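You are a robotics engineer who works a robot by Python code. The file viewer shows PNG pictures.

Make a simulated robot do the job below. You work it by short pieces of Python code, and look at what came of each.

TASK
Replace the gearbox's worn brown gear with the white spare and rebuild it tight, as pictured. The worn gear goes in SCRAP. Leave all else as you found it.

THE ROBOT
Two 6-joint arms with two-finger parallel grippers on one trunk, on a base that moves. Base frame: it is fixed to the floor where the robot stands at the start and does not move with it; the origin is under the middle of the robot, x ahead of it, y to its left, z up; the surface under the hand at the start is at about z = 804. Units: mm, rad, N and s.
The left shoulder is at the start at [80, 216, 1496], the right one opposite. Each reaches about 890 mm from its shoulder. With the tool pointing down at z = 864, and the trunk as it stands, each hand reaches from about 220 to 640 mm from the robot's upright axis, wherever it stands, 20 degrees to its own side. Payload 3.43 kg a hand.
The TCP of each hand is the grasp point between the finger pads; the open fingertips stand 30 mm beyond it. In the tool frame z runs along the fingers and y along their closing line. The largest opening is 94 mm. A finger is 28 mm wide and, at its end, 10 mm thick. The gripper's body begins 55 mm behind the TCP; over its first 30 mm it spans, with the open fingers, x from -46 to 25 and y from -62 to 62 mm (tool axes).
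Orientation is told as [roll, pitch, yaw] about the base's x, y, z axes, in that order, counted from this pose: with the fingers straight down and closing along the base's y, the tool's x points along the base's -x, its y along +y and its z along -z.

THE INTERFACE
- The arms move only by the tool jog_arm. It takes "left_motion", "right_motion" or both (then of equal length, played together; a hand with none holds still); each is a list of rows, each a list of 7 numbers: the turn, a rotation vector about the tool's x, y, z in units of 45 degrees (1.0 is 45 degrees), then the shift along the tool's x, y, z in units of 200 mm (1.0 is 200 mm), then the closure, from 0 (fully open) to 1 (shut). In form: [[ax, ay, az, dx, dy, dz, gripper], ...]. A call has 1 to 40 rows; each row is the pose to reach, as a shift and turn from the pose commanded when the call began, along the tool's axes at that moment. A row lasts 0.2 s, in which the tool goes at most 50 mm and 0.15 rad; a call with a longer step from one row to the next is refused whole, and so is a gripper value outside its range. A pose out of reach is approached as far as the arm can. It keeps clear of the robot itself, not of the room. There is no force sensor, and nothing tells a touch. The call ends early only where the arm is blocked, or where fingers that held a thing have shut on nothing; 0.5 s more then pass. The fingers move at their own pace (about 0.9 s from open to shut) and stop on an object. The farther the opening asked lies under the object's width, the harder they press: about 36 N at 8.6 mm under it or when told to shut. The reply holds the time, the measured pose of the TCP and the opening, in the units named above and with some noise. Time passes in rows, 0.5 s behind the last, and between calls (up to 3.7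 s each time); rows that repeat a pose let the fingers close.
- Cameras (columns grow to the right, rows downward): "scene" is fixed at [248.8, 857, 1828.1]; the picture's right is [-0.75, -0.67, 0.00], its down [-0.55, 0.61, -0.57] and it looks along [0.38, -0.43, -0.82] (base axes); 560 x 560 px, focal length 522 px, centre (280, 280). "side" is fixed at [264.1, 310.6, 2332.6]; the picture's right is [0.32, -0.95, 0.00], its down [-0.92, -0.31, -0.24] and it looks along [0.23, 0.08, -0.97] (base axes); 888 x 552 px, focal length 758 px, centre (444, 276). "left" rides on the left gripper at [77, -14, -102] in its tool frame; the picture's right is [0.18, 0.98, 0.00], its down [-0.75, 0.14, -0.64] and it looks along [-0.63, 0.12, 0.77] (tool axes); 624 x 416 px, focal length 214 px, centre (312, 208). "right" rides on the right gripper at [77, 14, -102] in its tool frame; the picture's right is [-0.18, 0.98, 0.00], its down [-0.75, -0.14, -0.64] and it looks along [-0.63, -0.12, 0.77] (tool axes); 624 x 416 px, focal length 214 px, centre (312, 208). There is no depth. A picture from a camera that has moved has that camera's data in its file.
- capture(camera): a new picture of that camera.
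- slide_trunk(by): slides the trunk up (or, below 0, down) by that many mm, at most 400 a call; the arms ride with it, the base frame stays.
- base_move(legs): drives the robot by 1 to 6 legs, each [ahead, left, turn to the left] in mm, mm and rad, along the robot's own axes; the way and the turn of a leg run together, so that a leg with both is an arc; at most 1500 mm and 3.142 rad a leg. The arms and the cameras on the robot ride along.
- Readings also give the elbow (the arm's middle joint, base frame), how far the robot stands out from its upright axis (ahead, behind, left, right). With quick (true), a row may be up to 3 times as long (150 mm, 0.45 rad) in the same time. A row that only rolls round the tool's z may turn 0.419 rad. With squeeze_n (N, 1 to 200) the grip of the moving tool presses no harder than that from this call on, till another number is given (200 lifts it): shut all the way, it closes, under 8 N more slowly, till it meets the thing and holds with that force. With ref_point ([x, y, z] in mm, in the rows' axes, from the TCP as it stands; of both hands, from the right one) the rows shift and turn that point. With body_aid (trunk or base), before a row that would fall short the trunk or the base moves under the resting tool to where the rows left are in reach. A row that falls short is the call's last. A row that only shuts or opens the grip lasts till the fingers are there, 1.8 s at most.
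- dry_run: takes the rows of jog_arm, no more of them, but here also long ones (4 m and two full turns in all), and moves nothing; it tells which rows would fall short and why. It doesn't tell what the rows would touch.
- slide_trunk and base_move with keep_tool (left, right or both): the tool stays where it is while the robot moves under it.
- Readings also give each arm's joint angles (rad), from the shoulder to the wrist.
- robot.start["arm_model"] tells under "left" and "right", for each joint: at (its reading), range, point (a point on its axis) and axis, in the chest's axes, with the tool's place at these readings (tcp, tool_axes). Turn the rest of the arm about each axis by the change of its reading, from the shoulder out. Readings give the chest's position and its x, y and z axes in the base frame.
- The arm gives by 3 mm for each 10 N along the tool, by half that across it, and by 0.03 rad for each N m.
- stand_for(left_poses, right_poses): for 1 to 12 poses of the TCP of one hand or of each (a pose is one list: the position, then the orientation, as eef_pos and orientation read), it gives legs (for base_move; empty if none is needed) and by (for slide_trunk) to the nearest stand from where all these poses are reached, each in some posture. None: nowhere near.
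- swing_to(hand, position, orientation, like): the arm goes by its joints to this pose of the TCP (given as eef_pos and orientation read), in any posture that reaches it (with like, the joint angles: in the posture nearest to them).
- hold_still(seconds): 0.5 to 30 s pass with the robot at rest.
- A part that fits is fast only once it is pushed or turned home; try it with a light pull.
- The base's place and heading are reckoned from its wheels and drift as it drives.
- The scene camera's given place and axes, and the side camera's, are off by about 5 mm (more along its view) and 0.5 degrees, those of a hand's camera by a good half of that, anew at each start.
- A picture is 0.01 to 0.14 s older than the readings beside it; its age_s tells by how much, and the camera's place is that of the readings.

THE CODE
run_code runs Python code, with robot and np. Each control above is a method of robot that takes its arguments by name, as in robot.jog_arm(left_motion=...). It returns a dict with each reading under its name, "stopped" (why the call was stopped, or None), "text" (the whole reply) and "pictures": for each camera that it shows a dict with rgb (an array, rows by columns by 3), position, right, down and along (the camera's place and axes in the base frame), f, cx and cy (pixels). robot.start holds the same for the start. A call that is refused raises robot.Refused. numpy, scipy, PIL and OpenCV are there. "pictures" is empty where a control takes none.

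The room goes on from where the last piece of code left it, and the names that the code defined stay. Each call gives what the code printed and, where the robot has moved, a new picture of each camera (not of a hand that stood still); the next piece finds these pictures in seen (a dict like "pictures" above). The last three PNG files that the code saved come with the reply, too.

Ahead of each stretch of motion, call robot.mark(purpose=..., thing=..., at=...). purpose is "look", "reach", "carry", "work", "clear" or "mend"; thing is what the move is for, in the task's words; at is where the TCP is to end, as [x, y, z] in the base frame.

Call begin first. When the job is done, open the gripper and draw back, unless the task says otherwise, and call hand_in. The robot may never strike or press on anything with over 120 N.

Request:
begin()

```text
The code runs in /workdir/runs/start0.
time: 0.0
left_eef_pos: [370.7, 462.3, 1029.4]
left_orientation: [0.0, 0.001, 0.0]
left_gripper_width: 93.9
left_joint angles: [0.703, 0.108, 0.0, 1.88, 0.0, -1.99, -0.703]
left_elbow: [141.1, 264.4, 1141.5]
right_eef_pos: [582.2, 17.1, 1080.3]
right_orientation: [0.0, 0.0, 0.002]
right_gripper_width: 93.9
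right_joint angles: [-0.433, 0.616, 0.0, 1.272, 0.0, -1.888, 0.433]
right_elbow: [296.4, -115.4, 1218.4]
trunk travel left (down, up): [-827.0, 13.0]
robot x, y, heading: [0.5, 2.8, 0.001]
stands out: [632.0, 332.0, 525.0, 308.0]
chest position: [0.1, 0.8, 1496.7]
chest axes: [[1.0, 0.0, -0.0002], [0.0, 1.0, -0.0001], [0.0002, 0.0001, 1.0]]
at 0 s; pictures: scene, right, left, side
```

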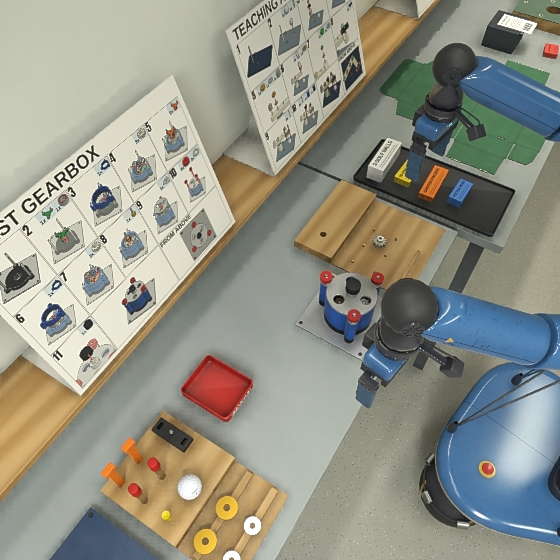

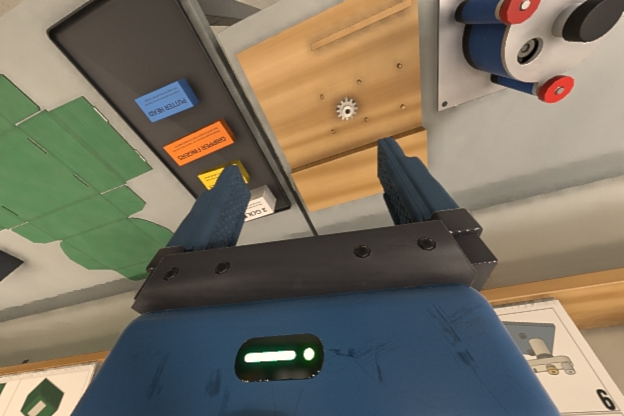

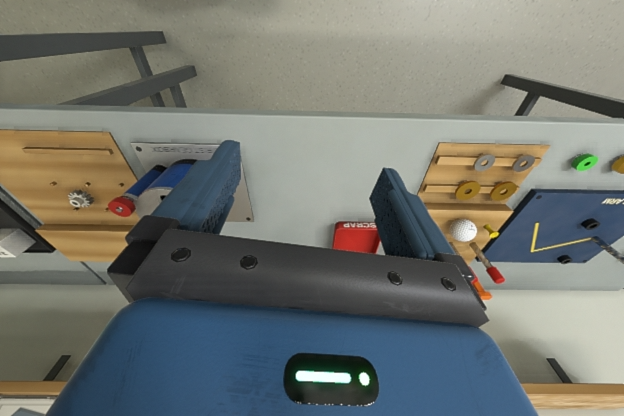

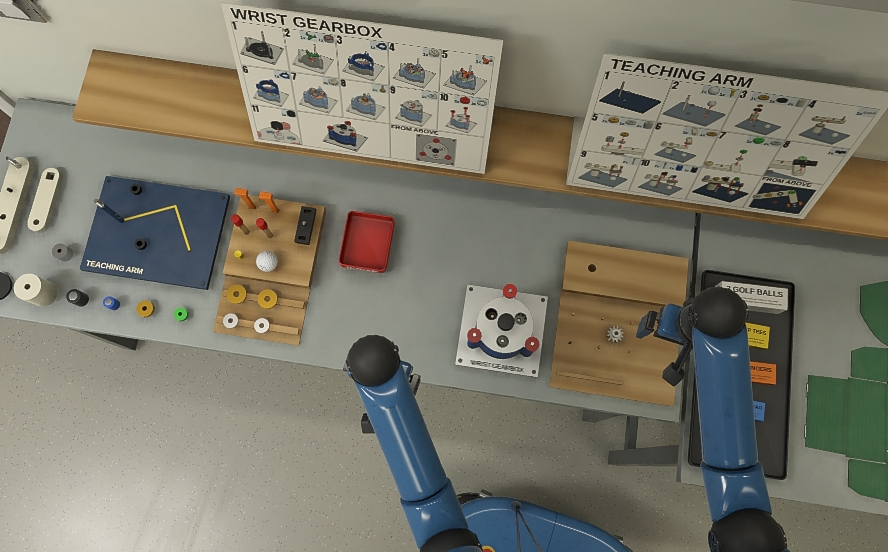

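```python
from PIL import Image
import cv2, json, os
print(robot.start.keys())
P=robot.start['pictures']
for k,v in P.items():
    print(k,{a:(b if a!='rgb' else b.shape) for a,b in v.items()})
print(robot.start['arm_model'])
def crop(img,box,s,name):
    im=Image.fromarray(img).crop(box)
    im=im.resize((int(im.width*s),int(im.height*s)),Image.LANCZOS)
    im.save(name)
crop(P['scene']['rgb'],(0,60,250,400),4,'a.png')
crop(P['side']['rgb'],(215,0,515,180),5,'b.png')
crop(P['side']['rgb'],(440,230,700,410),5,'c.png')
```

```text
dict_keys(['stopped', 'text', 'time', 'left_eef_pos', 'left_orientation', 'left_gripper_width', 'left_joint angles', 'left_elbow', 'right_eef_pos', 'right_orientation', 'right_gripper_width', 'right_joint angles', 'right_elbow', 'trunk travel left (down, up)', 'robot x, y, heading', 'stands out', 'chest position', 'chest axes', 'pictures', 'arm_model'])
scene {'position': array([ 248.8,  857. , 1828.1]), 'right': array([-0.7459, -0.666 ,  0.    ]), 'down': array([-0.5461,  0.6116, -0.5725]), 'along': array([ 0.3813, -0.4271, -0.8199]), 'f': 521.8, 'cx': 280.0, 'cy': 280.0, 'age_s': 0.041, 'rgb': (560, 560, 3)}
right {'position': array([ 504.1,   29.4, 1181.2]), 'right': array([ 0.1851,  0.9828, -0.0013]), 'down': array([ 0.7536, -0.1411,  0.6419]), 'along': array([ 0.6307, -0.1198, -0.7667]), 'f': 214.1, 'cx': 312.0, 'cy': 208.0, 'age_s': 0.021, 'rgb': (416, 624, 3)}
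left {'position': array([ 295.1,  447.6, 1129.8]), 'right': array([-1.853e-01,  9.827e-01,  8.000e-04]), 'down': array([0.7539, 0.1416, 0.6416]), 'along': array([ 0.6304,  0.1196, -0.767 ]), 'f': 214.1, 'cx': 312.0, 'cy': 208.0, 'age_s': 0.044, 'rgb': (416, 624, 3)}
side {'position': array([ 264.1,  310.6, 2332.6]), 'right': array([ 0.3168, -0.9485,  0.    ]), 'down': array([-0.9207, -0.3075, -0.2402]), 'along': array([ 0.2279,  0.0761, -0.9707]), 'f': 758.3, 'cx': 444.0, 'cy': 276.0, 'age_s': 0.086, 'rgb': (552, 888, 3)}
{'left': {'at': [0.70407, 0.10891, 0.0, 1.88024, 0.00017, -1.98915, -0.70354], 'range': [[-1.8675, 1.8675], [-1.15192, 2.16421], [0.0, 0.0], [0.03491, 2.56563], [-2.86234, 2.86234], [-2.00713, 2.00713], [-3.00197, 3.00197]], 'point': [[79.6, 215.5, 102.1], [79.7, 215.5, 0.2], [88.7, 223.1, -107.8], [137.8, 264.9, -356.0], [220.1, 334.7, -348.5], [370.4, 462.4, -260.7], [370.5, 462.4, -330.7]], 'axis': [[-0.0002, -0.0001, 1.0], [0.6474, -0.7622, 0.0001], [0.0, 0.0, 0.0], [0.6474, -0.7622, 0.0001], [-0.6963, -0.5915, -0.4065], [0.6473, -0.7622, 0.0002], [-0.0004, 0.0, 1.0]], 'slides': [False, False, False, False, False, False, False], 'tcp': [370.5, 462.4, -465.7], 'tool_axes': [[-1.0, -0.0005, -0.0004], [-0.0005, 1.0, 0.0], [0.0004, 0.0, -1.0]]}, 'right': {'at': [-0.43302, 0.6154, 0.0, 1.27287, 0.0, -1.88827, 0.43337], 'range': [[-1.8675, 1.8675], [-1.15192, 2.16421], [0.0, 0.0], [0.03491, 2.56563], [-2.86234, 2.86234], [-2.00713, 2.00713], [-3.00197, 3.00197]], 'point': [[79.6, -215.8, 102.1], [79.7, -215.8, 0.2], [136.7, -189.4, -88.6], [297.1, -115.3, -274.3], [395.2, -69.9, -277.7], [581.4, 16.1, -210.2], [581.4, 16.2, -280.2]], 'axis': [[0.0002, 0.0001, -1.0], [0.4196, -0.9077, 0.0], [0.0, 0.0, 0.0], [0.4196, -0.9077, 0.0], [0.8623, 0.3986, 0.3125],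 [0.4196, -0.9077, 0.0], [0.0002, 0.0001, -1.0]], 'slides': [False, False, False, False, False, False, False], 'tcp': [581.4, 16.2, -415.2], 'tool_axes': [[-1.0, 0.0003, -0.0002], [0.0003, 1.0, 0.0001], [0.0002, 0.0001, -1.0]]}}
at 0 s; pictures: a.png, b.png, c.png
```

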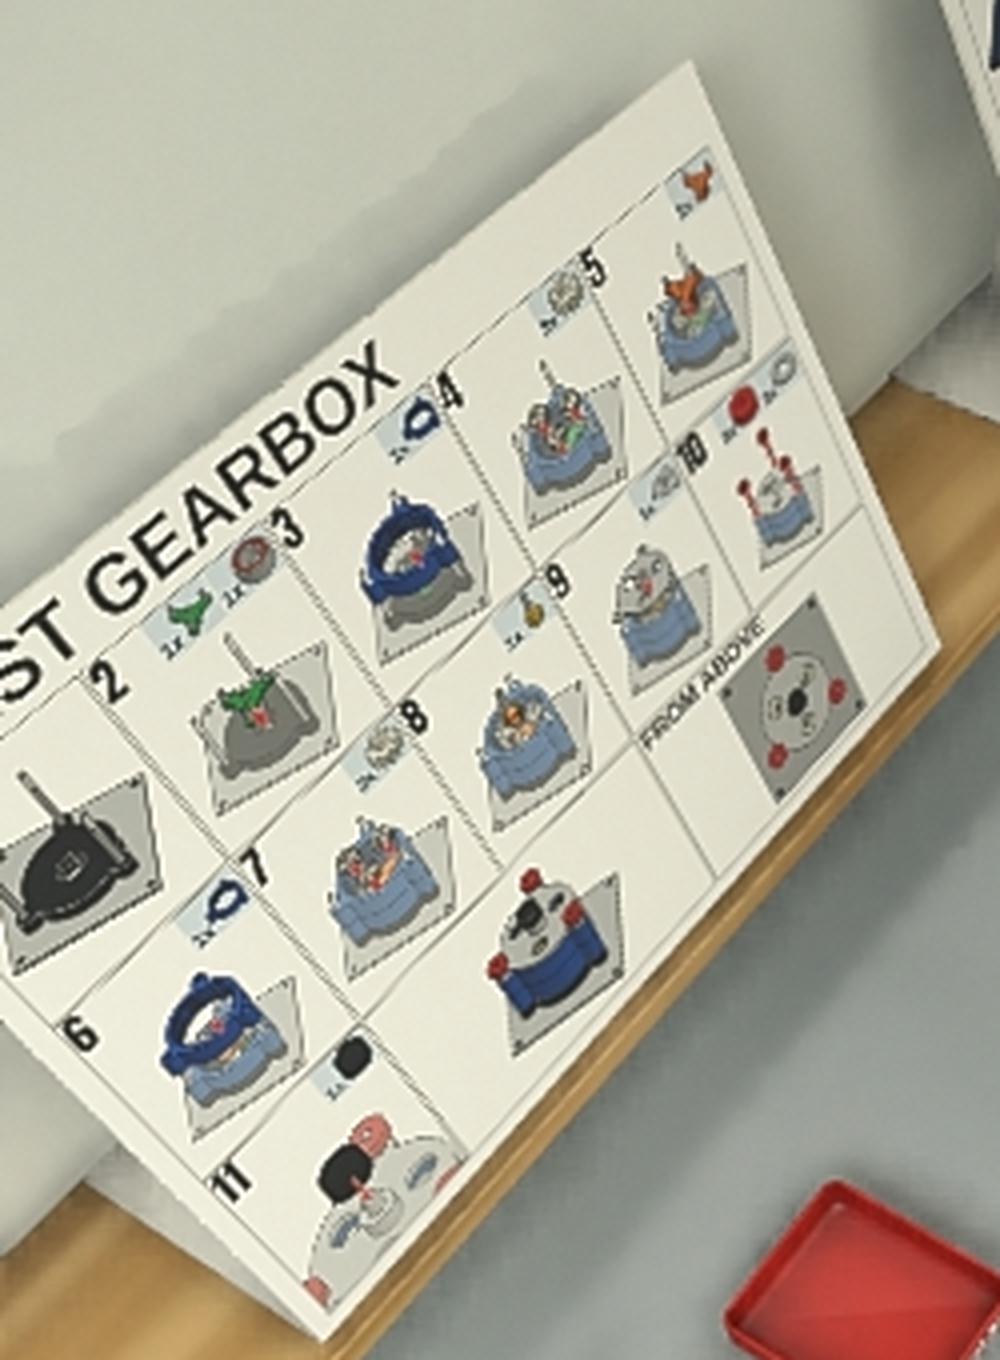

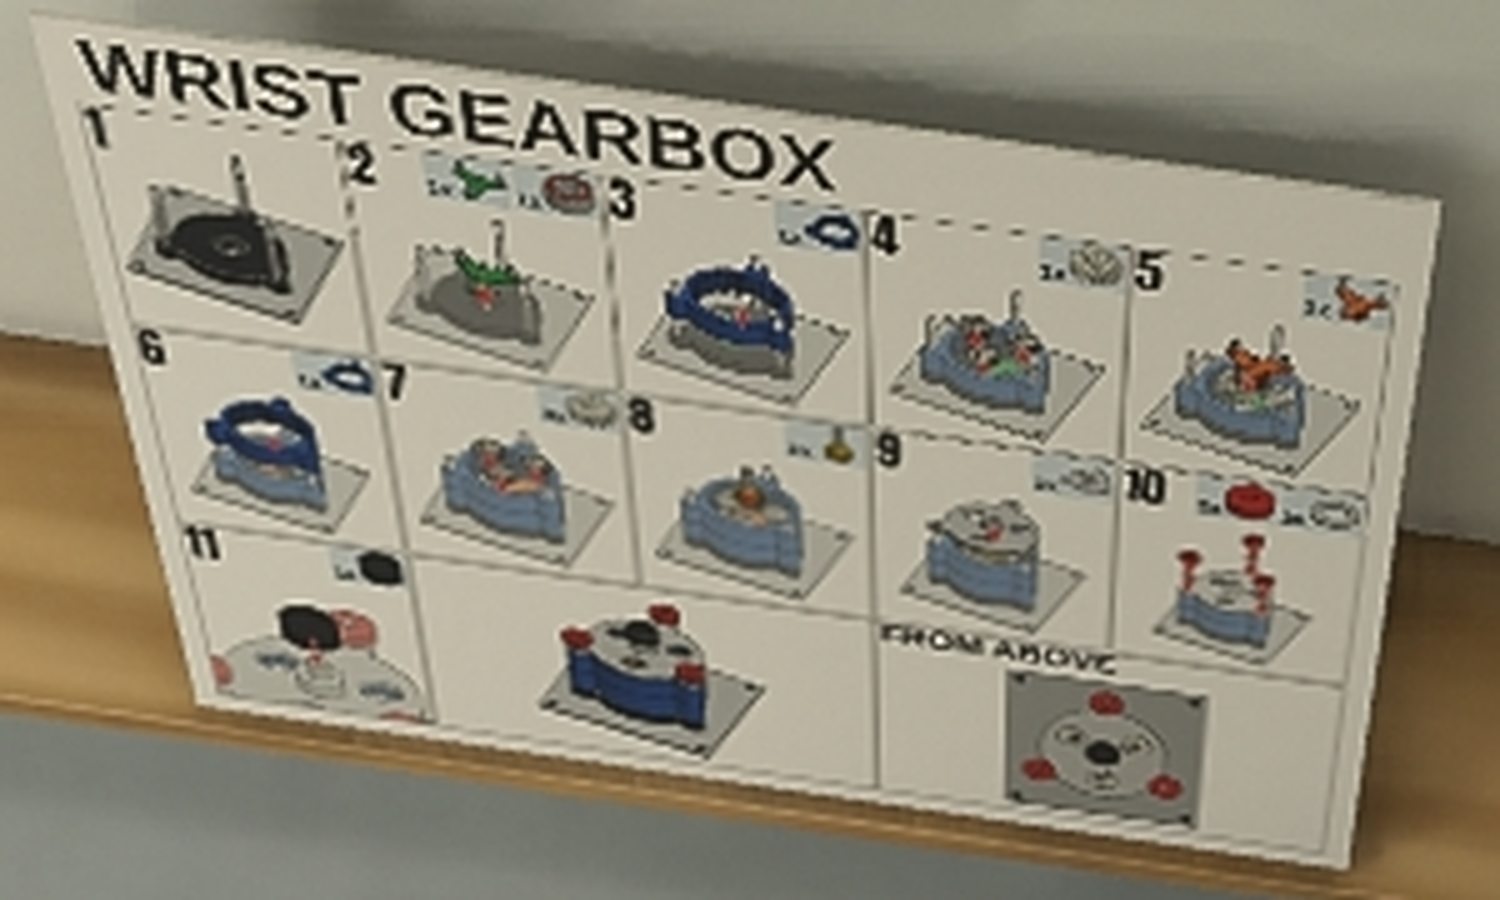

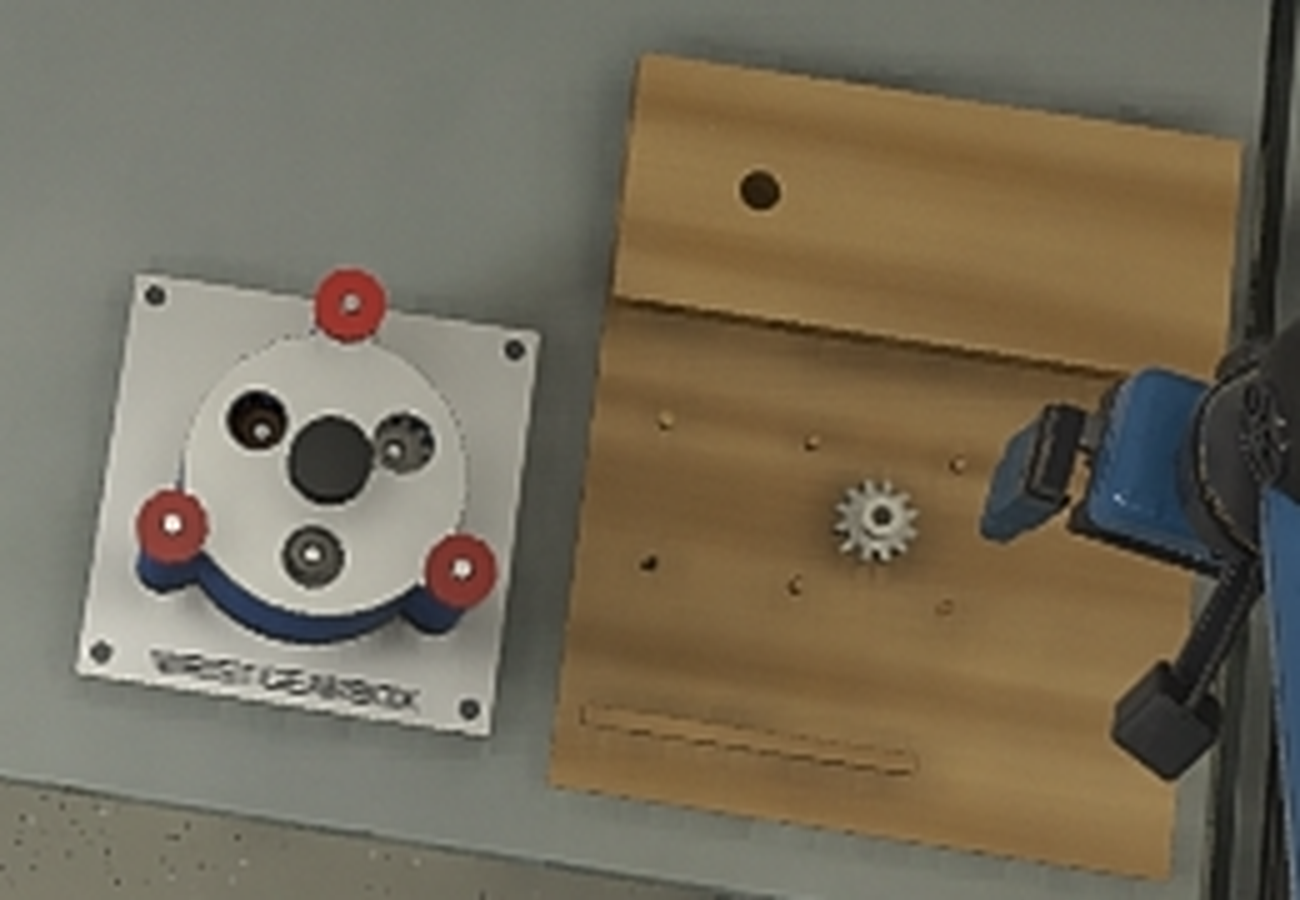

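```python
def avg(cam,n=8):
    ims=[]
    for i in range(n):
        r=robot.capture(camera=cam)
        p=r['pictures'][cam]; ims.append(p['rgb'].astype(np.float32))
    q=dict(p); q['rgb']=np.clip(np.mean(ims,0)+.5,0,255).astype(np.uint8); q['std']=np.std(ims,0).mean(); q['r']=r
    return q
A={c:avg(c,8) for c in ['scene','side','left','right']}
print({c:A[c]['std'] for c in A}, A['right']['r']['time'])
def rect(img,src,W,H):
    M=cv2.getPerspectiveTransform(np.float32(src),np.float32([[0,0],[W,0],[W,H],[0,H]]))
    return cv2.warpPerspective(img,M,(W,H),flags=cv2.INTER_LANCZOS4)
Image.fromarray(rect(A['side']['rgb'],[[221,2],[503,40],[485.5,173.5],[254.5,141]],1600,1100)).save('a.png')
crop(A['scene']['rgb'],(285,170,465,370),6,'b.png')
crop(A['right']['rgb'],(280,0,624,180),4.5,'c.png')
```

```text
Traceback (most recent call last):
  File "code2", line 10, in <module>
    print({c:A[c]['std'] for c in A}, A['right']['r']['time'])
                                      ~~~~~~~~~~~~~~~^^^^^^^^
KeyError: 'time'
at 0 s; pictures: none, as the robot has not moved
```

```python
print({c:A[c]['std'] for c in A}, A['right']['r'].keys(),A['right']['r']['text'])
def rect(img,src,W,H):
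    M=cv2.getPerspectiveTransform(np.float32(src),np.float32([[0,0],[W,0],[W,H],[0,H]]))
    return cv2.warpPerspective(img,M,(W,H),flags=cv2.INTER_LANCZOS4)
Image.fromarray(rect(A['side']['rgb'],[[221,2],[503,40],[485.5,173.5],[254.5,141]],1600,1100)).save('a.png')
crop(A['scene']['rgb'],(285,170,465,370),6,'b.png')
crop(A['right']['rgb'],(280,0,624,180),4.5,'c.png')
```

```text
{'scene': np.float32(0.7179645), 'side': np.float32(0.6907557), 'left': np.float32(3.5879076), 'right': np.float32(5.3202186)} dict_keys(['stopped', 'text', 'taken', 'pictures']) taken
at 0 s; pictures: a.png, b.png, c.png
```

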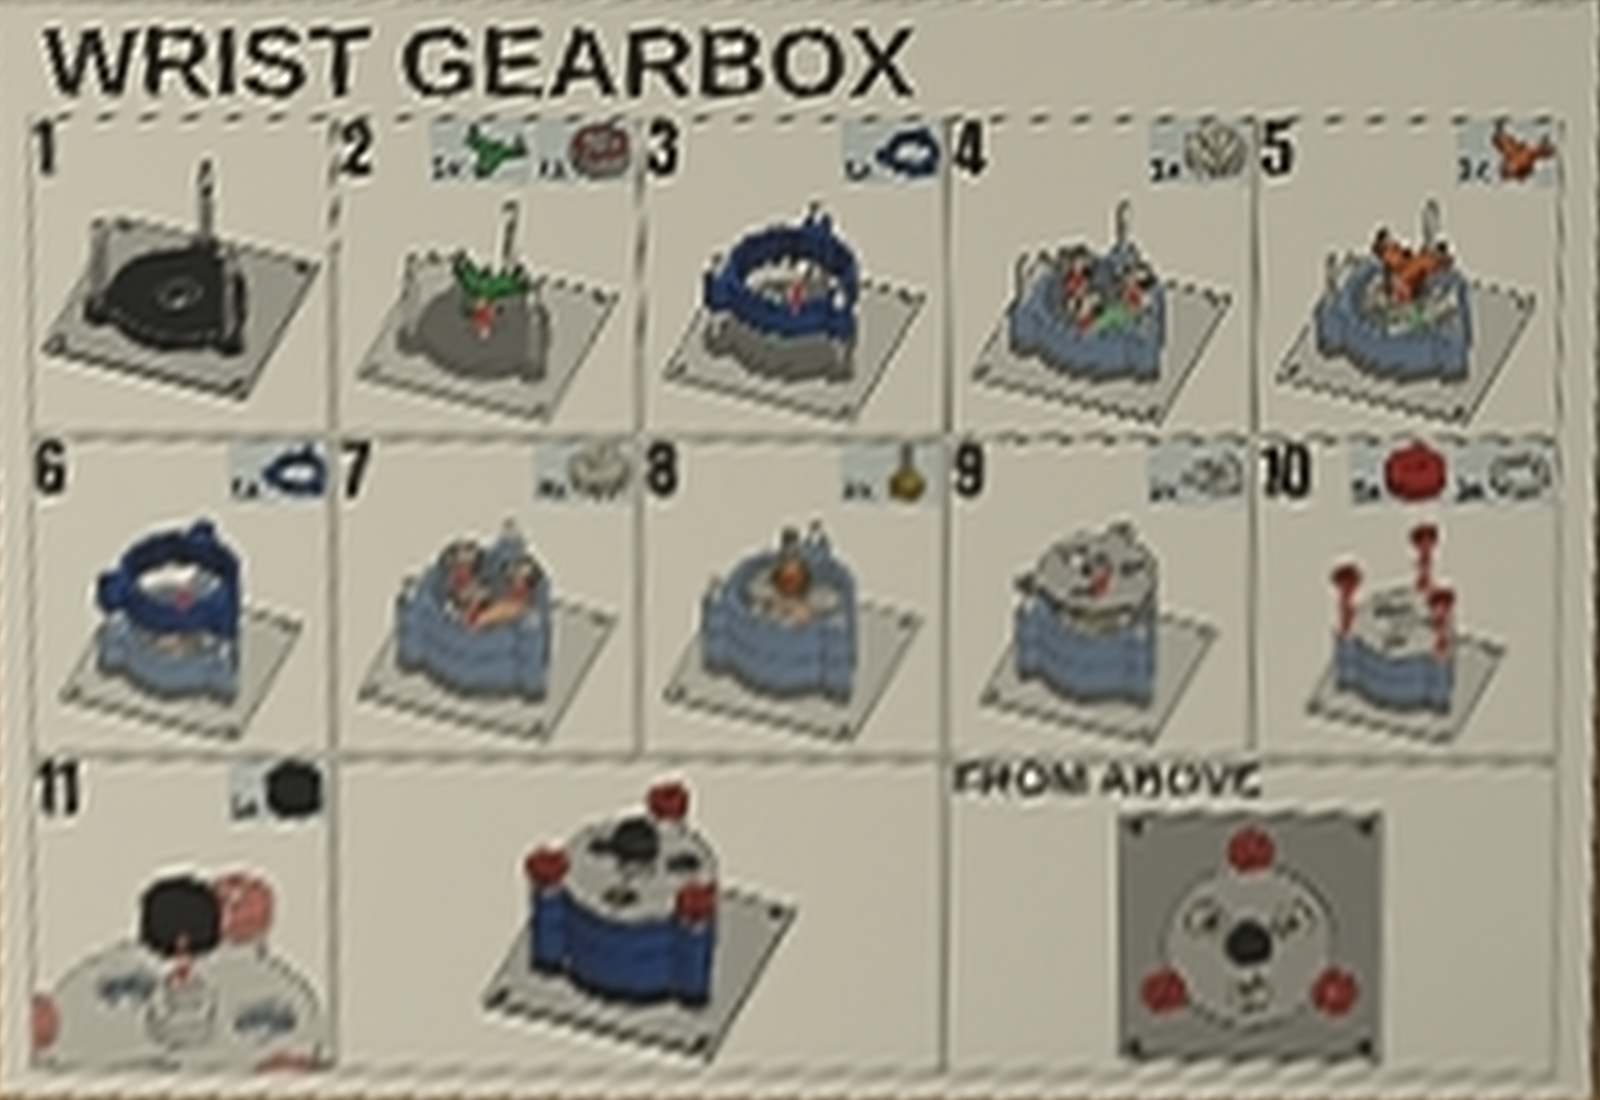

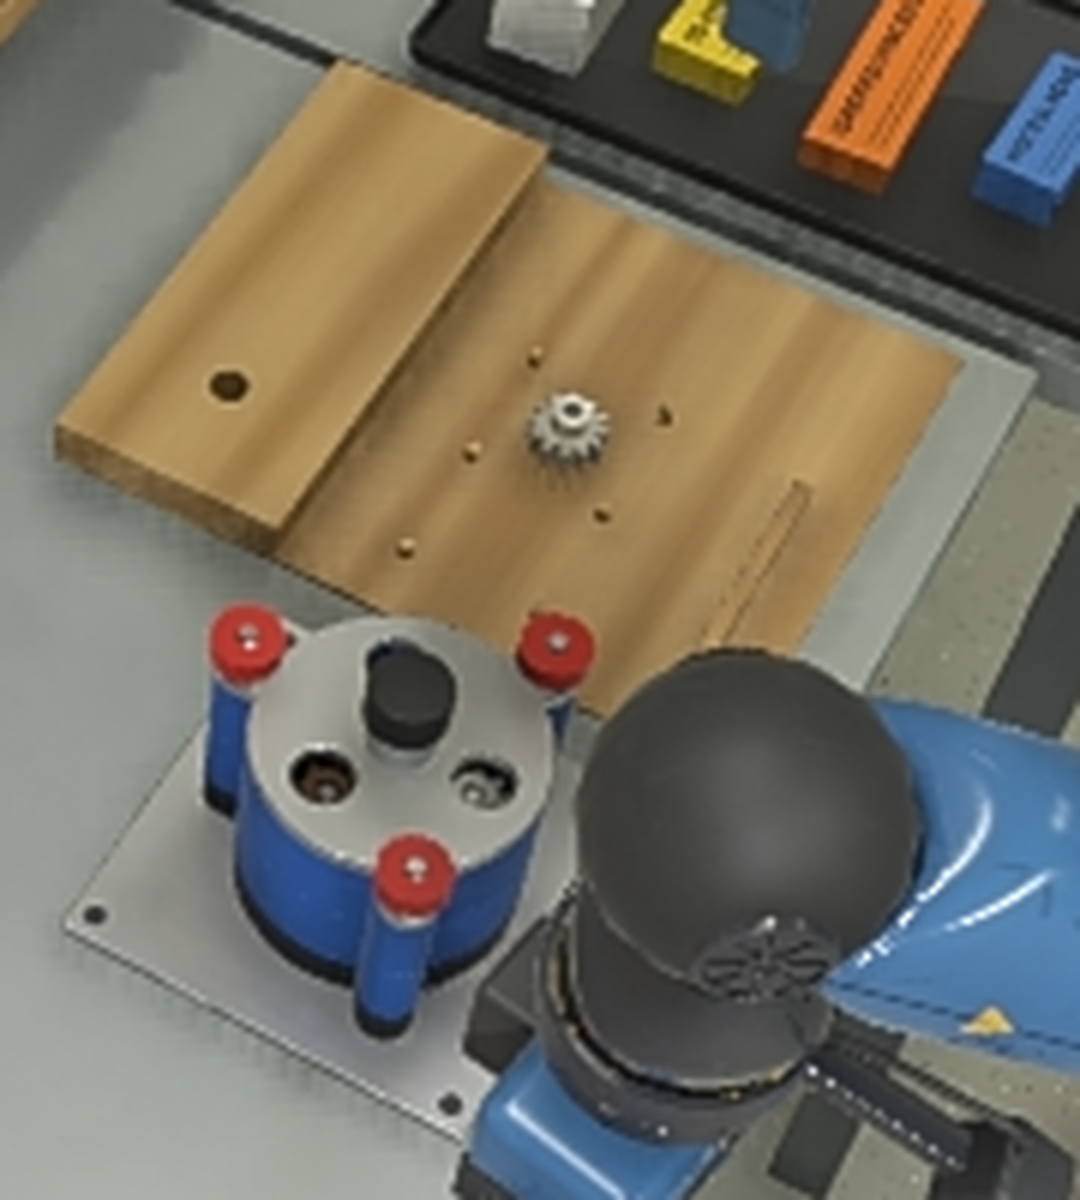

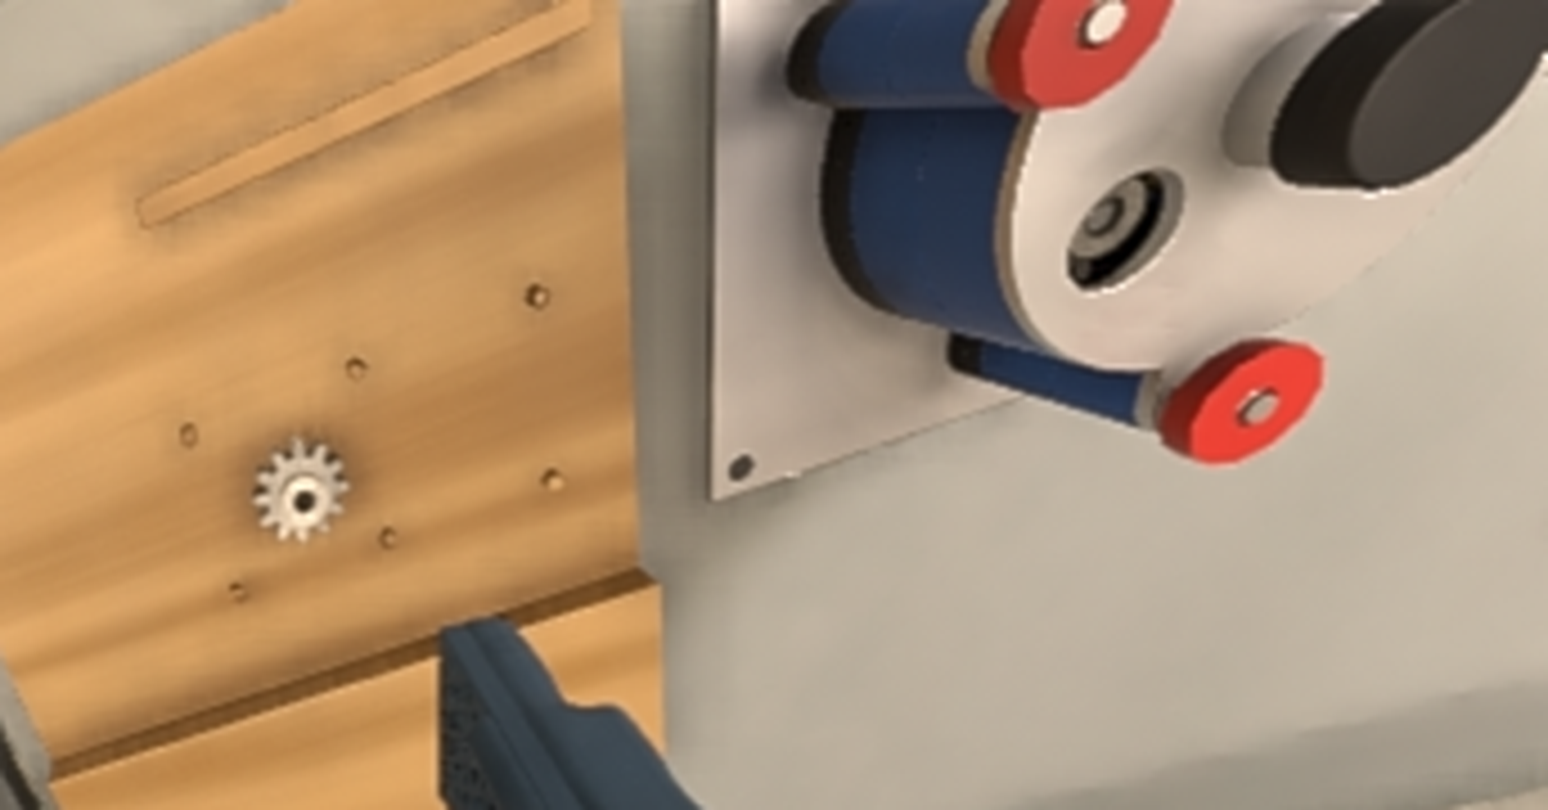

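```python
def ray(p,u,v):
    d=p['along']+p['right']*(u-p['cx'])/p['f']+p['down']*(v-p['cy'])/p['f']
    return np.array(p['position'],float), d/np.linalg.norm(d)
def onz(p,u,v,z):
    o,d=ray(p,u,v); return o+d*(z-o[2])/d[2]
def proj(p,X):
    X=np.asarray(X,float)-p['position']
    z=X@p['along']
    return np.stack([p['cx']+p['f']*(X@p['right'])/z,p['cy']+p['f']*(X@p['down'])/z],-1)
def tri(obs):
    M=np.zeros((3,3));b=np.zeros(3)
    for p,u,v in obs:
        o,d=ray(p,u,v); Q=np.eye(3)-np.outer(d,d); M+=Q;b+=Q@o
    X=np.linalg.solve(M,b)
    return X,[np.round(proj(p,X)-[u,v],1) for p,u,v in obs]
np.set_printoptions(suppress=True,precision=2,linewidth=160)
S=lambda x,y:(A['side'],440+x/5,230+y/5)
C=lambda x,y:(A['scene'],285+x/6,170+y/6)
Rr=lambda x,y:(A['right'],280+x/4.5,y/4.5)
F={'nutFar':[S(351,302),C(248,635),Rr(1260,405)],
'nutR':[S(462,568),C(558,641),Rr(1105,20)],
'nutL':[S(172,523),C(416,868)],
'knob':[S(331,457),C(411,685),Rr(1455,90)],
'spare':[S(882,515),C(572,409),Rr(304,500)],
'screwFR':[S(514,349),Rr(741,467)],
'screwFL':[S(155,295),C(95,914)],
'screwNL':[S(100,652),C(451,1104)],
'hole':[S(760,190),C(229,386)],
'peg1':[S(666,420),C(405,546),Rr(553,479)],
'peg2':[S(812,442),C(471,451),Rr(389,538)],
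'peg3':[S(958,464),C(535,354),Rr(238,591)],
'brown':[S(262,430),C(326,792)],
'pl2':[S(312,553),C(472,793)],
'pl3':[S(395,450),Rr(1102,216)],
}
for k,o in F.items():
    print(k,*tri(o))
print(onz(A['side'],367,241,804),onz(A['scene'],217,388,804))
crop(A['left']['rgb'],(0,100,400,280),4,'a.png')
```

```text
nutFar [611.21 296.85 904.4 ] [array([-2.5, -0.1]), array([ 0.9, -1.2]), array([-3.4,  1.6])]
nutR [525.35 225.65 905.93] [array([-2.3,  0. ]), array([ 0.8, -1.1]), array([-3.5,  2.8])]
nutL [510.31 331.32 891.04] [array([-0. ,  0.3]), array([-0.3, -0.2])]
knob [547.69 286.39 922.84] [array([-2.4, -0.4]), array([ 1. , -1.3]), array([-4.5,  2. ])]
spare [617.14  64.29 814.33] [array([-1.8, -0. ]), array([ 0.5, -0.2]), array([-1.3,  1.5])]
screwFR [636.67 221.92 808.34] [array([-0.4,  0.7]), array([-0.3,  1.3])]
screwFL [619.32 369.53 782.97] [array([ 0. , -0.1]), array([ 0.1, -0. ])]
screwNL [468.54 344.44 784.68] [array([-0. ,  0.2]), array([-0.2, -0.2])]
hole [737.6  143.58 803.01] [array([ 0. , -0.2]), array([0.2, 0.1])]
peg1 [631.16 157.03 799.16] [array([-1.9, -0.3]), array([ 0.8, -0.4]), array([-1.4,  1.3])]
peg2 [642.01  97.14 796.6 ] [array([-1.9, -0.3]), array([ 0.6, -0.3]), array([-1.4,  1.1])]
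peg3 [652.1   37.3  797.51] [array([-1.6, -0.3]), array([0.6, 0.1]), array([-1.1,  1.4])]
brown [562.83 309.57 859.49] [array([0. , 0.1]), array([-0.1, -0.1])]
pl2 [521.73 276.24 862.76] [array([0., 0.]), array([-0.1, -0.1])]
pl3 [565.28 258.32 884.87] [array([-0.2,  0.6]), array([-0.3,  1.5])]
[643.58 607.85 804.  ] [639.85 616.79 804.  ]
at 0 s; pictures: a.png
```

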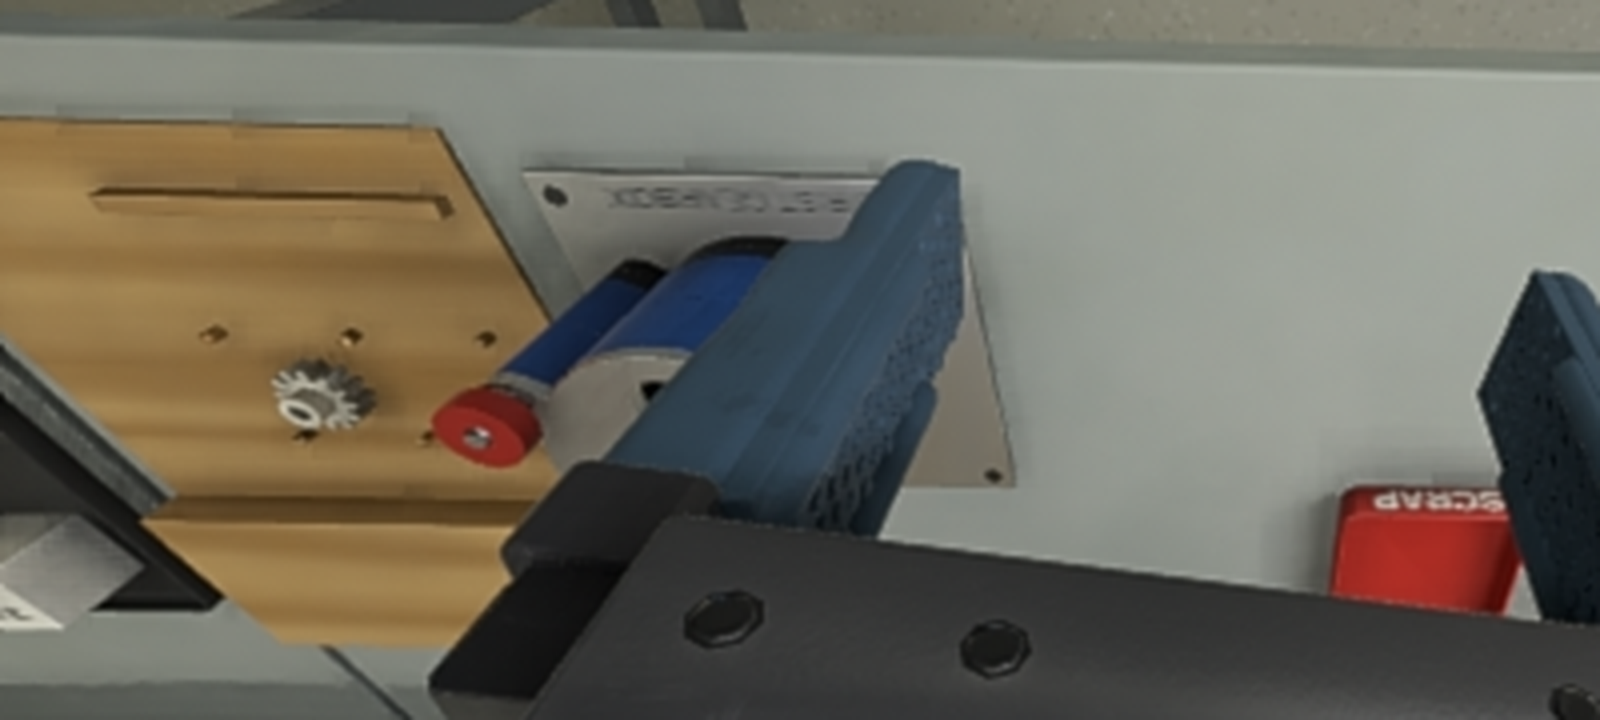

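```python
from scipy.spatial.transform import Rotation as Rot
from scipy.optimize import least_squares
L=lambda x,y:(A['left'],x/4,100+y/4)
F['nutR'].append(L(477,436)); F['spare'].append(L(299,413))
F['screwFL'].append(L(993,475)); F['screwNR']=[S(470,708),L(555,195)]
F['peg4']=[S(649,563),Rr(539,296),L(483,340)]
F['peg5']=[S(796,584),C(602,514),Rr(357,367),L(349,338)]
F['peg6']=[S(945,606),C(665,413),Rr(188,434),L(210,336)]
names=['scene','side','left','right']
def adj(p,x):
    Rm=np.stack([p['right'],p['down'],p['along']],1)
    R2=Rm@Rot.from_rotvec(x[3:]).as_matrix()
    q=dict(p); q['position']=p['position']+Rm@x[:3]; q['right'],q['down'],q['along']=R2.T
    return q
keys=list(F)
X0=np.array([tri(F[k])[0] for k in keys])
def res(x):
    cams={id(A[n]):adj(A[n],x[6*i:6*i+6]) for i,n in enumerate(names)}
    r=[]
    for i,n in enumerate(names):
        s=[3,3,6,.005,.005,.005] if i<2 else [1.7,1.7,3,.003,.003,.003]
        r+=list(x[6*i:6*i+6]/s)
    X=x[24:].reshape(-1,3)
    for k,Xk in zip(keys,X):
        for p,u,v in F[k]:
            r+=list((proj(cams[id(p)],Xk)-[u,v])/0.4)
    return np.array(r)
s=least_squares(res,np.r_[np.zeros(24),X0.ravel()],loss='soft_l1',x_scale='jac')
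print(s.cost); print(s.x[:24].reshape(4,6)*[1,1,1,57.3,57.3,57.3])
W0=dict(zip(keys,s.x[24:].reshape(-1,3)))
for k in keys: print(k,W0[k])
CAM0={n:adj(A[n],s.x[6*i:6*i+6]) for i,n in enumerate(names)}
print('scrap',onz(CAM0['side'],367,241,810),onz(CAM0['scene'],217,388,810))
print(robot.stand_for(left_poses=[[563,310,900,0,0,0],[563,310,985,0,0,0],[617,64,835,0,0,0],[635,605,840,0,0,0]],right_poses=[[611,297,920,0,0,0],[510,335,920,0,0,0],[548,285,1000,0,0,0],[560,100,835,0,0,0]]))
```

```text
6.622453009892709
[[-0.36 -1.89  4.02  0.11  0.2   0.21]
 [-1.7  -0.1  -3.23  0.   -0.13  0.11]
 [-0.47 -1.09 -0.82  0.06  0.03  0.02]
 [ 0.63  0.35  0.52 -0.09  0.1  -0.04]]
nutFar [609.58 297.13 908.2 ]
nutR [524.43 226.49 908.89]
nutL [505.88 335.92 908.21]
knob [546.94 286.87 926.05]
spare [613.92  66.64 823.16]
screwFR [637.9  225.95 802.57]
screwFL [612.56 373.79 804.91]
screwNL [464.51 349.22 804.82]
hole [729.41 149.87 821.34]
peg1 [628.6  158.09 805.77]
peg2 [638.78  99.   805.07]
peg3 [647.8   40.34 807.82]
brown [557.47 314.36 877.49]
pl2 [517.02 281.42 879.99]
pl3 [565.73 262.78 879.79]
screwNR [490.4  200.65 803.54]
peg4 [569.64 148.49 806.21]
peg5 [579.53  89.52 805.79]
peg6 [589.31  29.82 806.88]
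scrap [641.02 612.22 810.  ] [639.43 612.02 810.  ]
{'stopped': None, 'text': 'legs: None\nby: None', 'legs': None, 'by': None, 'pictures': {}}
at 0 s; pictures: scene, side
```

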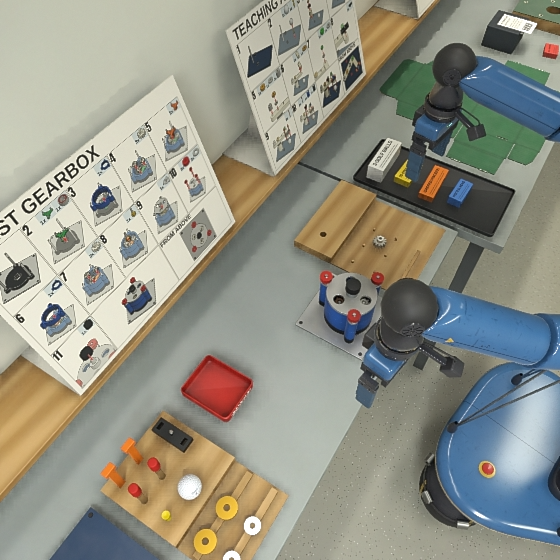

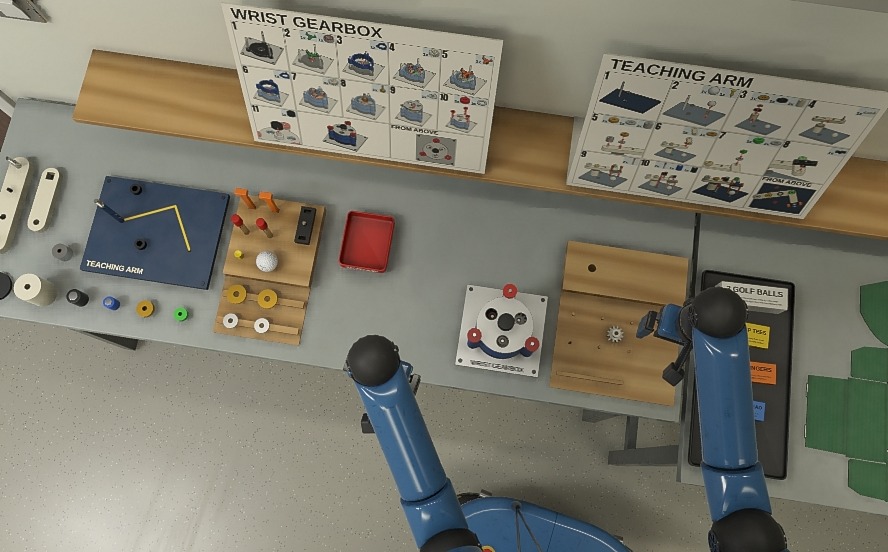

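```python
def sf(l=None,r=None):
    kw={}
    if l: kw['left_poses']=[list(p)+[0,0,0] for p in l]
    if r: kw['right_poses']=[list(p)+[0,0,0] for p in r]
    o=robot.stand_for(**kw); print(l,r,'->',o['legs'],o['by'])
sf(l=[[563,310,900],[563,310,985],[617,64,835],[635,605,840]])
sf(l=[[563,310,900],[563,310,985],[635,605,840]])
sf(l=[[563,310,900],[563,310,985],[635,605,840]],r=[[611,297,920],[510,335,920],[548,285,1000],[560,100,835],[617,64,835]])
sf(r=[[611,297,920],[510,335,920],[548,285,1000],[560,100,835],[617,64,835]])
sf(l=[[563,310,900],[563,310,970],[617,64,840],[625,595,845]],r=[[611,297,925],[510,335,925],[548,285,980]])
sf(l=[[563,310,900],[563,310,970],[617,64,840],[625,595,845]],r=[[548,285,925],[548,285,980]])
for px in [(0,316),(345,373),(560,405),(680,425)]: print(onz(CAM0['side'],*px,800))
```

```text
[[563, 310, 900], [563, 310, 985], [617, 64, 835], [635, 605, 840]] None -> [[225.0, 225.0, 0.0], [0.0, 0.0, -0.524]] 0.0
[[563, 310, 900], [563, 310, 985], [635, 605, 840]] None -> [[300.0, 225.0, 0.0]] 0.0
[[563, 310, 900], [563, 310, 985], [635, 605, 840]] [[611, 297, 920], [510, 335, 920], [548, 285, 1000], [560, 100, 835], [617, 64, 835]] -> [[225.0, 300.0, 0.0]] 0.0
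None [[611, 297, 920], [510, 335, 920], [548, 285, 1000], [560, 100, 835], [617, 64, 835]] -> [[225.0, 300.0, 0.0]] 0.0
[[563, 310, 900], [563, 310, 970], [617, 64, 840], [625, 595, 845]] [[611, 297, 925], [510, 335, 925], [548, 285, 980]] -> None None
[[563, 310, 900], [563, 310, 970], [617, 64, 840], [625, 595, 845]] [[548, 285, 925], [548, 285, 980]] -> [[225.0, 150.0, 0.0]] 0.0
[ 253.32 1278.34  800.  ]
[367.55 562.17 800.  ]
[443.23 131.61 800.  ]
[ 480.69 -105.73  800.  ]
at 0 s; pictures: scene, side
```

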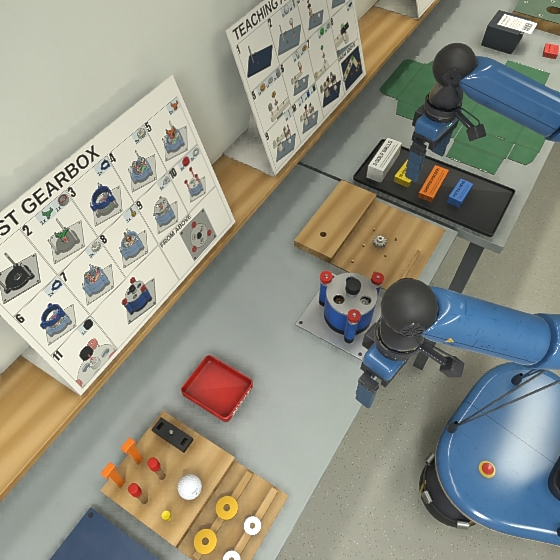

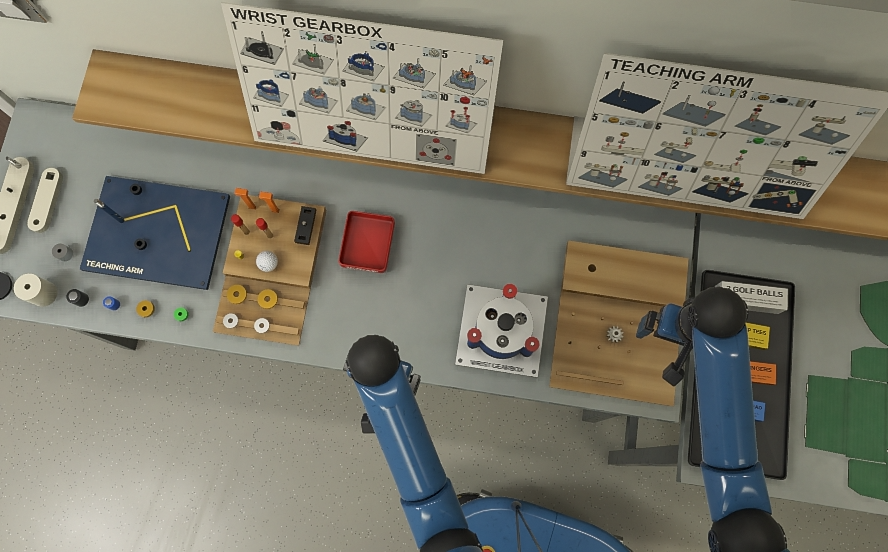

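```python
R0=np.diag([-1.,1,-1])
def Rtool(rpy): return Rot.from_euler('xyz',rpy).as_matrix()@R0
st=robot.start
def dry(hand,p):
    p0=np.array(st[hand+'_eef_pos']);Rm=Rtool(st[hand+'_orientation'])
    d=Rm.T@(np.array(p)-p0)/200
    o=robot.dry_run(**{hand+'_motion':[[0,0,0,*d,0]]})
    return o['text']
az=np.radians(35)
for r,z in [(500,925),(540,925),(570,925),(600,925),(470,835),(500,835),(530,835),(560,835),(350,1020),(350,1060),(260,1000),(260,900)]:
    p=[80+r*np.cos(az),-215+r*np.sin(az),z]
    print(r,z,dry('right',p).replace('\n',' | ')[:400])
```

```text
500 925 every row is in reach
540 925 every row is in reach
570 925 every row is in reach
600 925 right hand would fall short: row 1 (row 1: the arm is stretched; short by 27.0 mm and 0.0 rad; the last pose is in reach with the trunk moved by -50.0 mm; with body_aid the robot looks for a place from which the rows are in reach)
470 835 every row is in reach
500 835 every row is in reach
530 835 right hand would fall short: row 1 (row 1: the arm is stretched; short by 27.0 mm and 0.0 rad; the last pose is in reach with the trunk moved by -150.0 mm; with body_aid the robot looks for a place from which the rows are in reach)
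560 835 right hand would fall short: row 1 (row 1: the arm is stretched; short by 61.0 mm and 0.0 rad; the last pose is in reach with the trunk moved by -200.0 mm; with body_aid the robot looks for a place from which the rows are in reach)
350 1020 every row is in reach
350 1060 right hand would fall short: row 1 (row 1: joint 5 at its end (1 is at the shoulder); short by 133.0 mm and 0.0 rad; no clear posture reaches the last pose from here; it does with the base -71.0 mm ahead and -71.0 to the left; it does with the tool turned by [0.262, 0.0, 0.0] rad about the base axes; with body_aid the robot looks for a place from which the rows are in reach)
260 1000 every row is in reach
260 900 every row is in reach
at 0 s; pictures: scene, side
```

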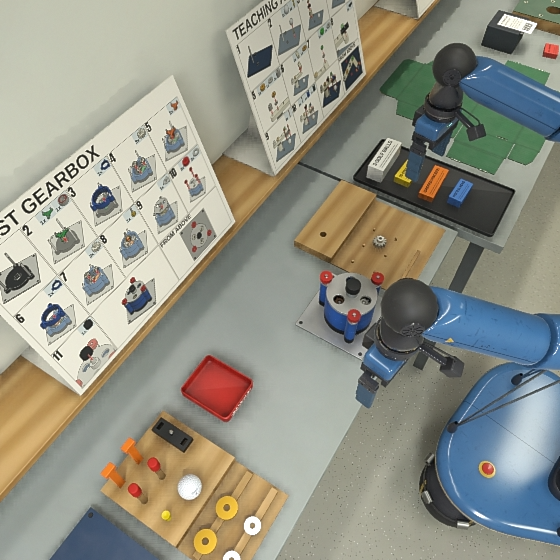

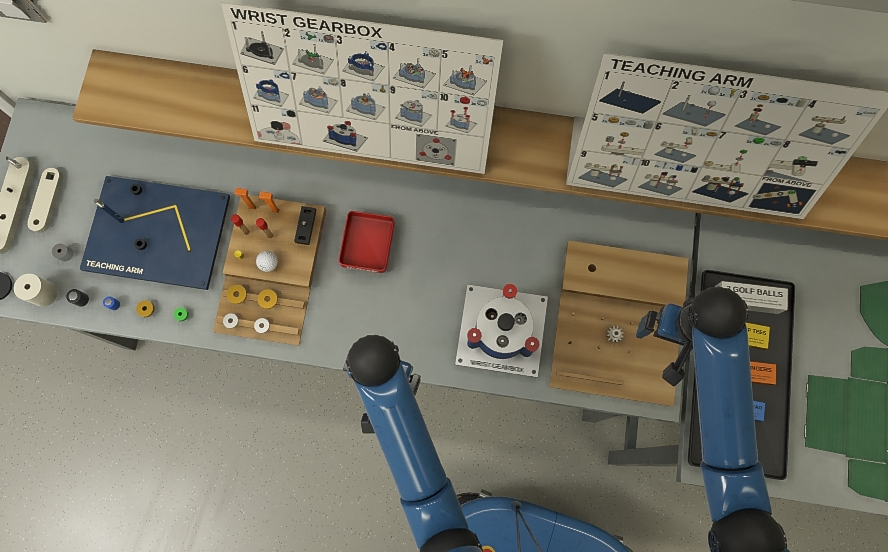

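```python
s_,c_=CAM0['side'],CAM0['scene']
for n,a,b in [('WG br',(485.5,173.5),(235.5,222)),('WG bl',(254.5,141),(81,394)),('WG tr',(503,40),(173,75)),('TA bl',(567,183),(277,176)),('TA tl',(605,54),(226,29))]:
    print(n,*tri([(s_,*a),(c_,*b)]))
for px in [(74,120),(530,190),(887,237)]: print('shelf edge',onz(s_,*px,950),onz(s_,*px,1000))
print('foot',onz(s_,610,457,30),onz(s_,584,415,30))
```

```text
WG br [ 765.39  404.07 1057.01] [array([0. , 0.2]), array([-0.2, -0.1])]
WG bl [ 691.15  818.75 1066.09] [array([-0. , -0.3]), array([0.3, 0.1])]
WG tr [ 856.48  421.44 1346.3 ] [array([0.2, 0.7]), array([-0.6, -0.4])]
TA bl [ 788.97  259.39 1062.25] [array([0.1, 1.8]), array([-1.4, -0.8])]
TA tl [ 882.78  275.64 1347.74] [array([-0.1, -0.9]), array([0.7, 0.4])]
shelf edge [ 658.76 1222.13  950.  ] [ 644.48 1189.29 1000.  ]
shelf edge [802.6  319.86 950.  ] [ 783.12  319.58 1000.  ]
shelf edge [ 925.59 -352.56  950.  ] [ 901.68 -328.58 1000.  ]
foot [ 434.28 -141.7    30.  ] [527.85 -35.34  30.  ]
at 0 s; pictures: none, as the robot has not moved
```

```python
import time
t=time.time()
for h in ['right','left']:
    ps=[robot.capture(camera=h)['pictures'][h] for i in range(10)]
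    print(np.array([np.r_[p['position'],p['along']*1000] for p in ps]))
print(time.time()-t)
for h in ['right','left']:
    p=st['pictures'][h];Rm=Rtool(st[h+'_orientation'])
    print(Rm.T@(p['position']-st[h+'_eef_pos']),Rm.T@p['right']*1000,Rm.T@p['down']*1000,Rm.T@p['along']*1000)
```

```text
[[ 504.1   29.4 1181.2  630.7 -119.8 -766.7]
 [ 504.1   29.4 1181.2  630.7 -119.8 -766.7]
 [ 504.1   29.4 1181.2  630.7 -119.8 -766.7]
 [ 504.1   29.4 1181.2  630.7 -119.8 -766.7]
 [ 504.1   29.4 1181.2  630.7 -119.8 -766.7]
 [ 504.1   29.4 1181.2  630.7 -119.8 -766.7]
 [ 504.1   29.4 1181.2  630.7 -119.8 -766.7]
 [ 504.1   29.4 1181.2  630.7 -119.8 -766.7]
 [ 504.1   29.4 1181.2  630.7 -119.8 -766.7]
 [ 504.1   29.4 1181.2  630.7 -119.8 -766.7]]
[[ 295.1  447.6 1129.8  630.4  119.6 -767. ]
 [ 295.1  447.6 1129.8  630.4  119.6 -767. ]
 [ 295.1  447.6 1129.8  630.4  119.6 -767. ]
 [ 295.1  447.6 1129.8  630.4  119.6 -767. ]
 [ 295.1  447.6 1129.8  630.4  119.6 -767. ]
 [ 295.1  447.6 1129.8  630.4  119.6 -767. ]
 [ 295.1  447.6 1129.8  630.4  119.6 -767. ]
 [ 295.1  447.6 1129.8  630.4  119.6 -767. ]
 [ 295.1  447.6 1129.8  630.4  119.6 -767. ]
 [ 295.1  447.6 1129.8  630.4  119.6 -767. ]]
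5.079728364944458
[  78.08   12.46 -100.9 ] [-187.07  982.43    1.3 ] [-753.32 -142.61 -641.9 ] [-630.46 -121.06  766.7 ]
[  75.7   -14.7  -100.32] [185.3  982.7   -0.61] [-753.26  141.6  -642.35] [-631.17  119.6   766.37]
at 0 s; pictures: none, as the robot has not moved
```

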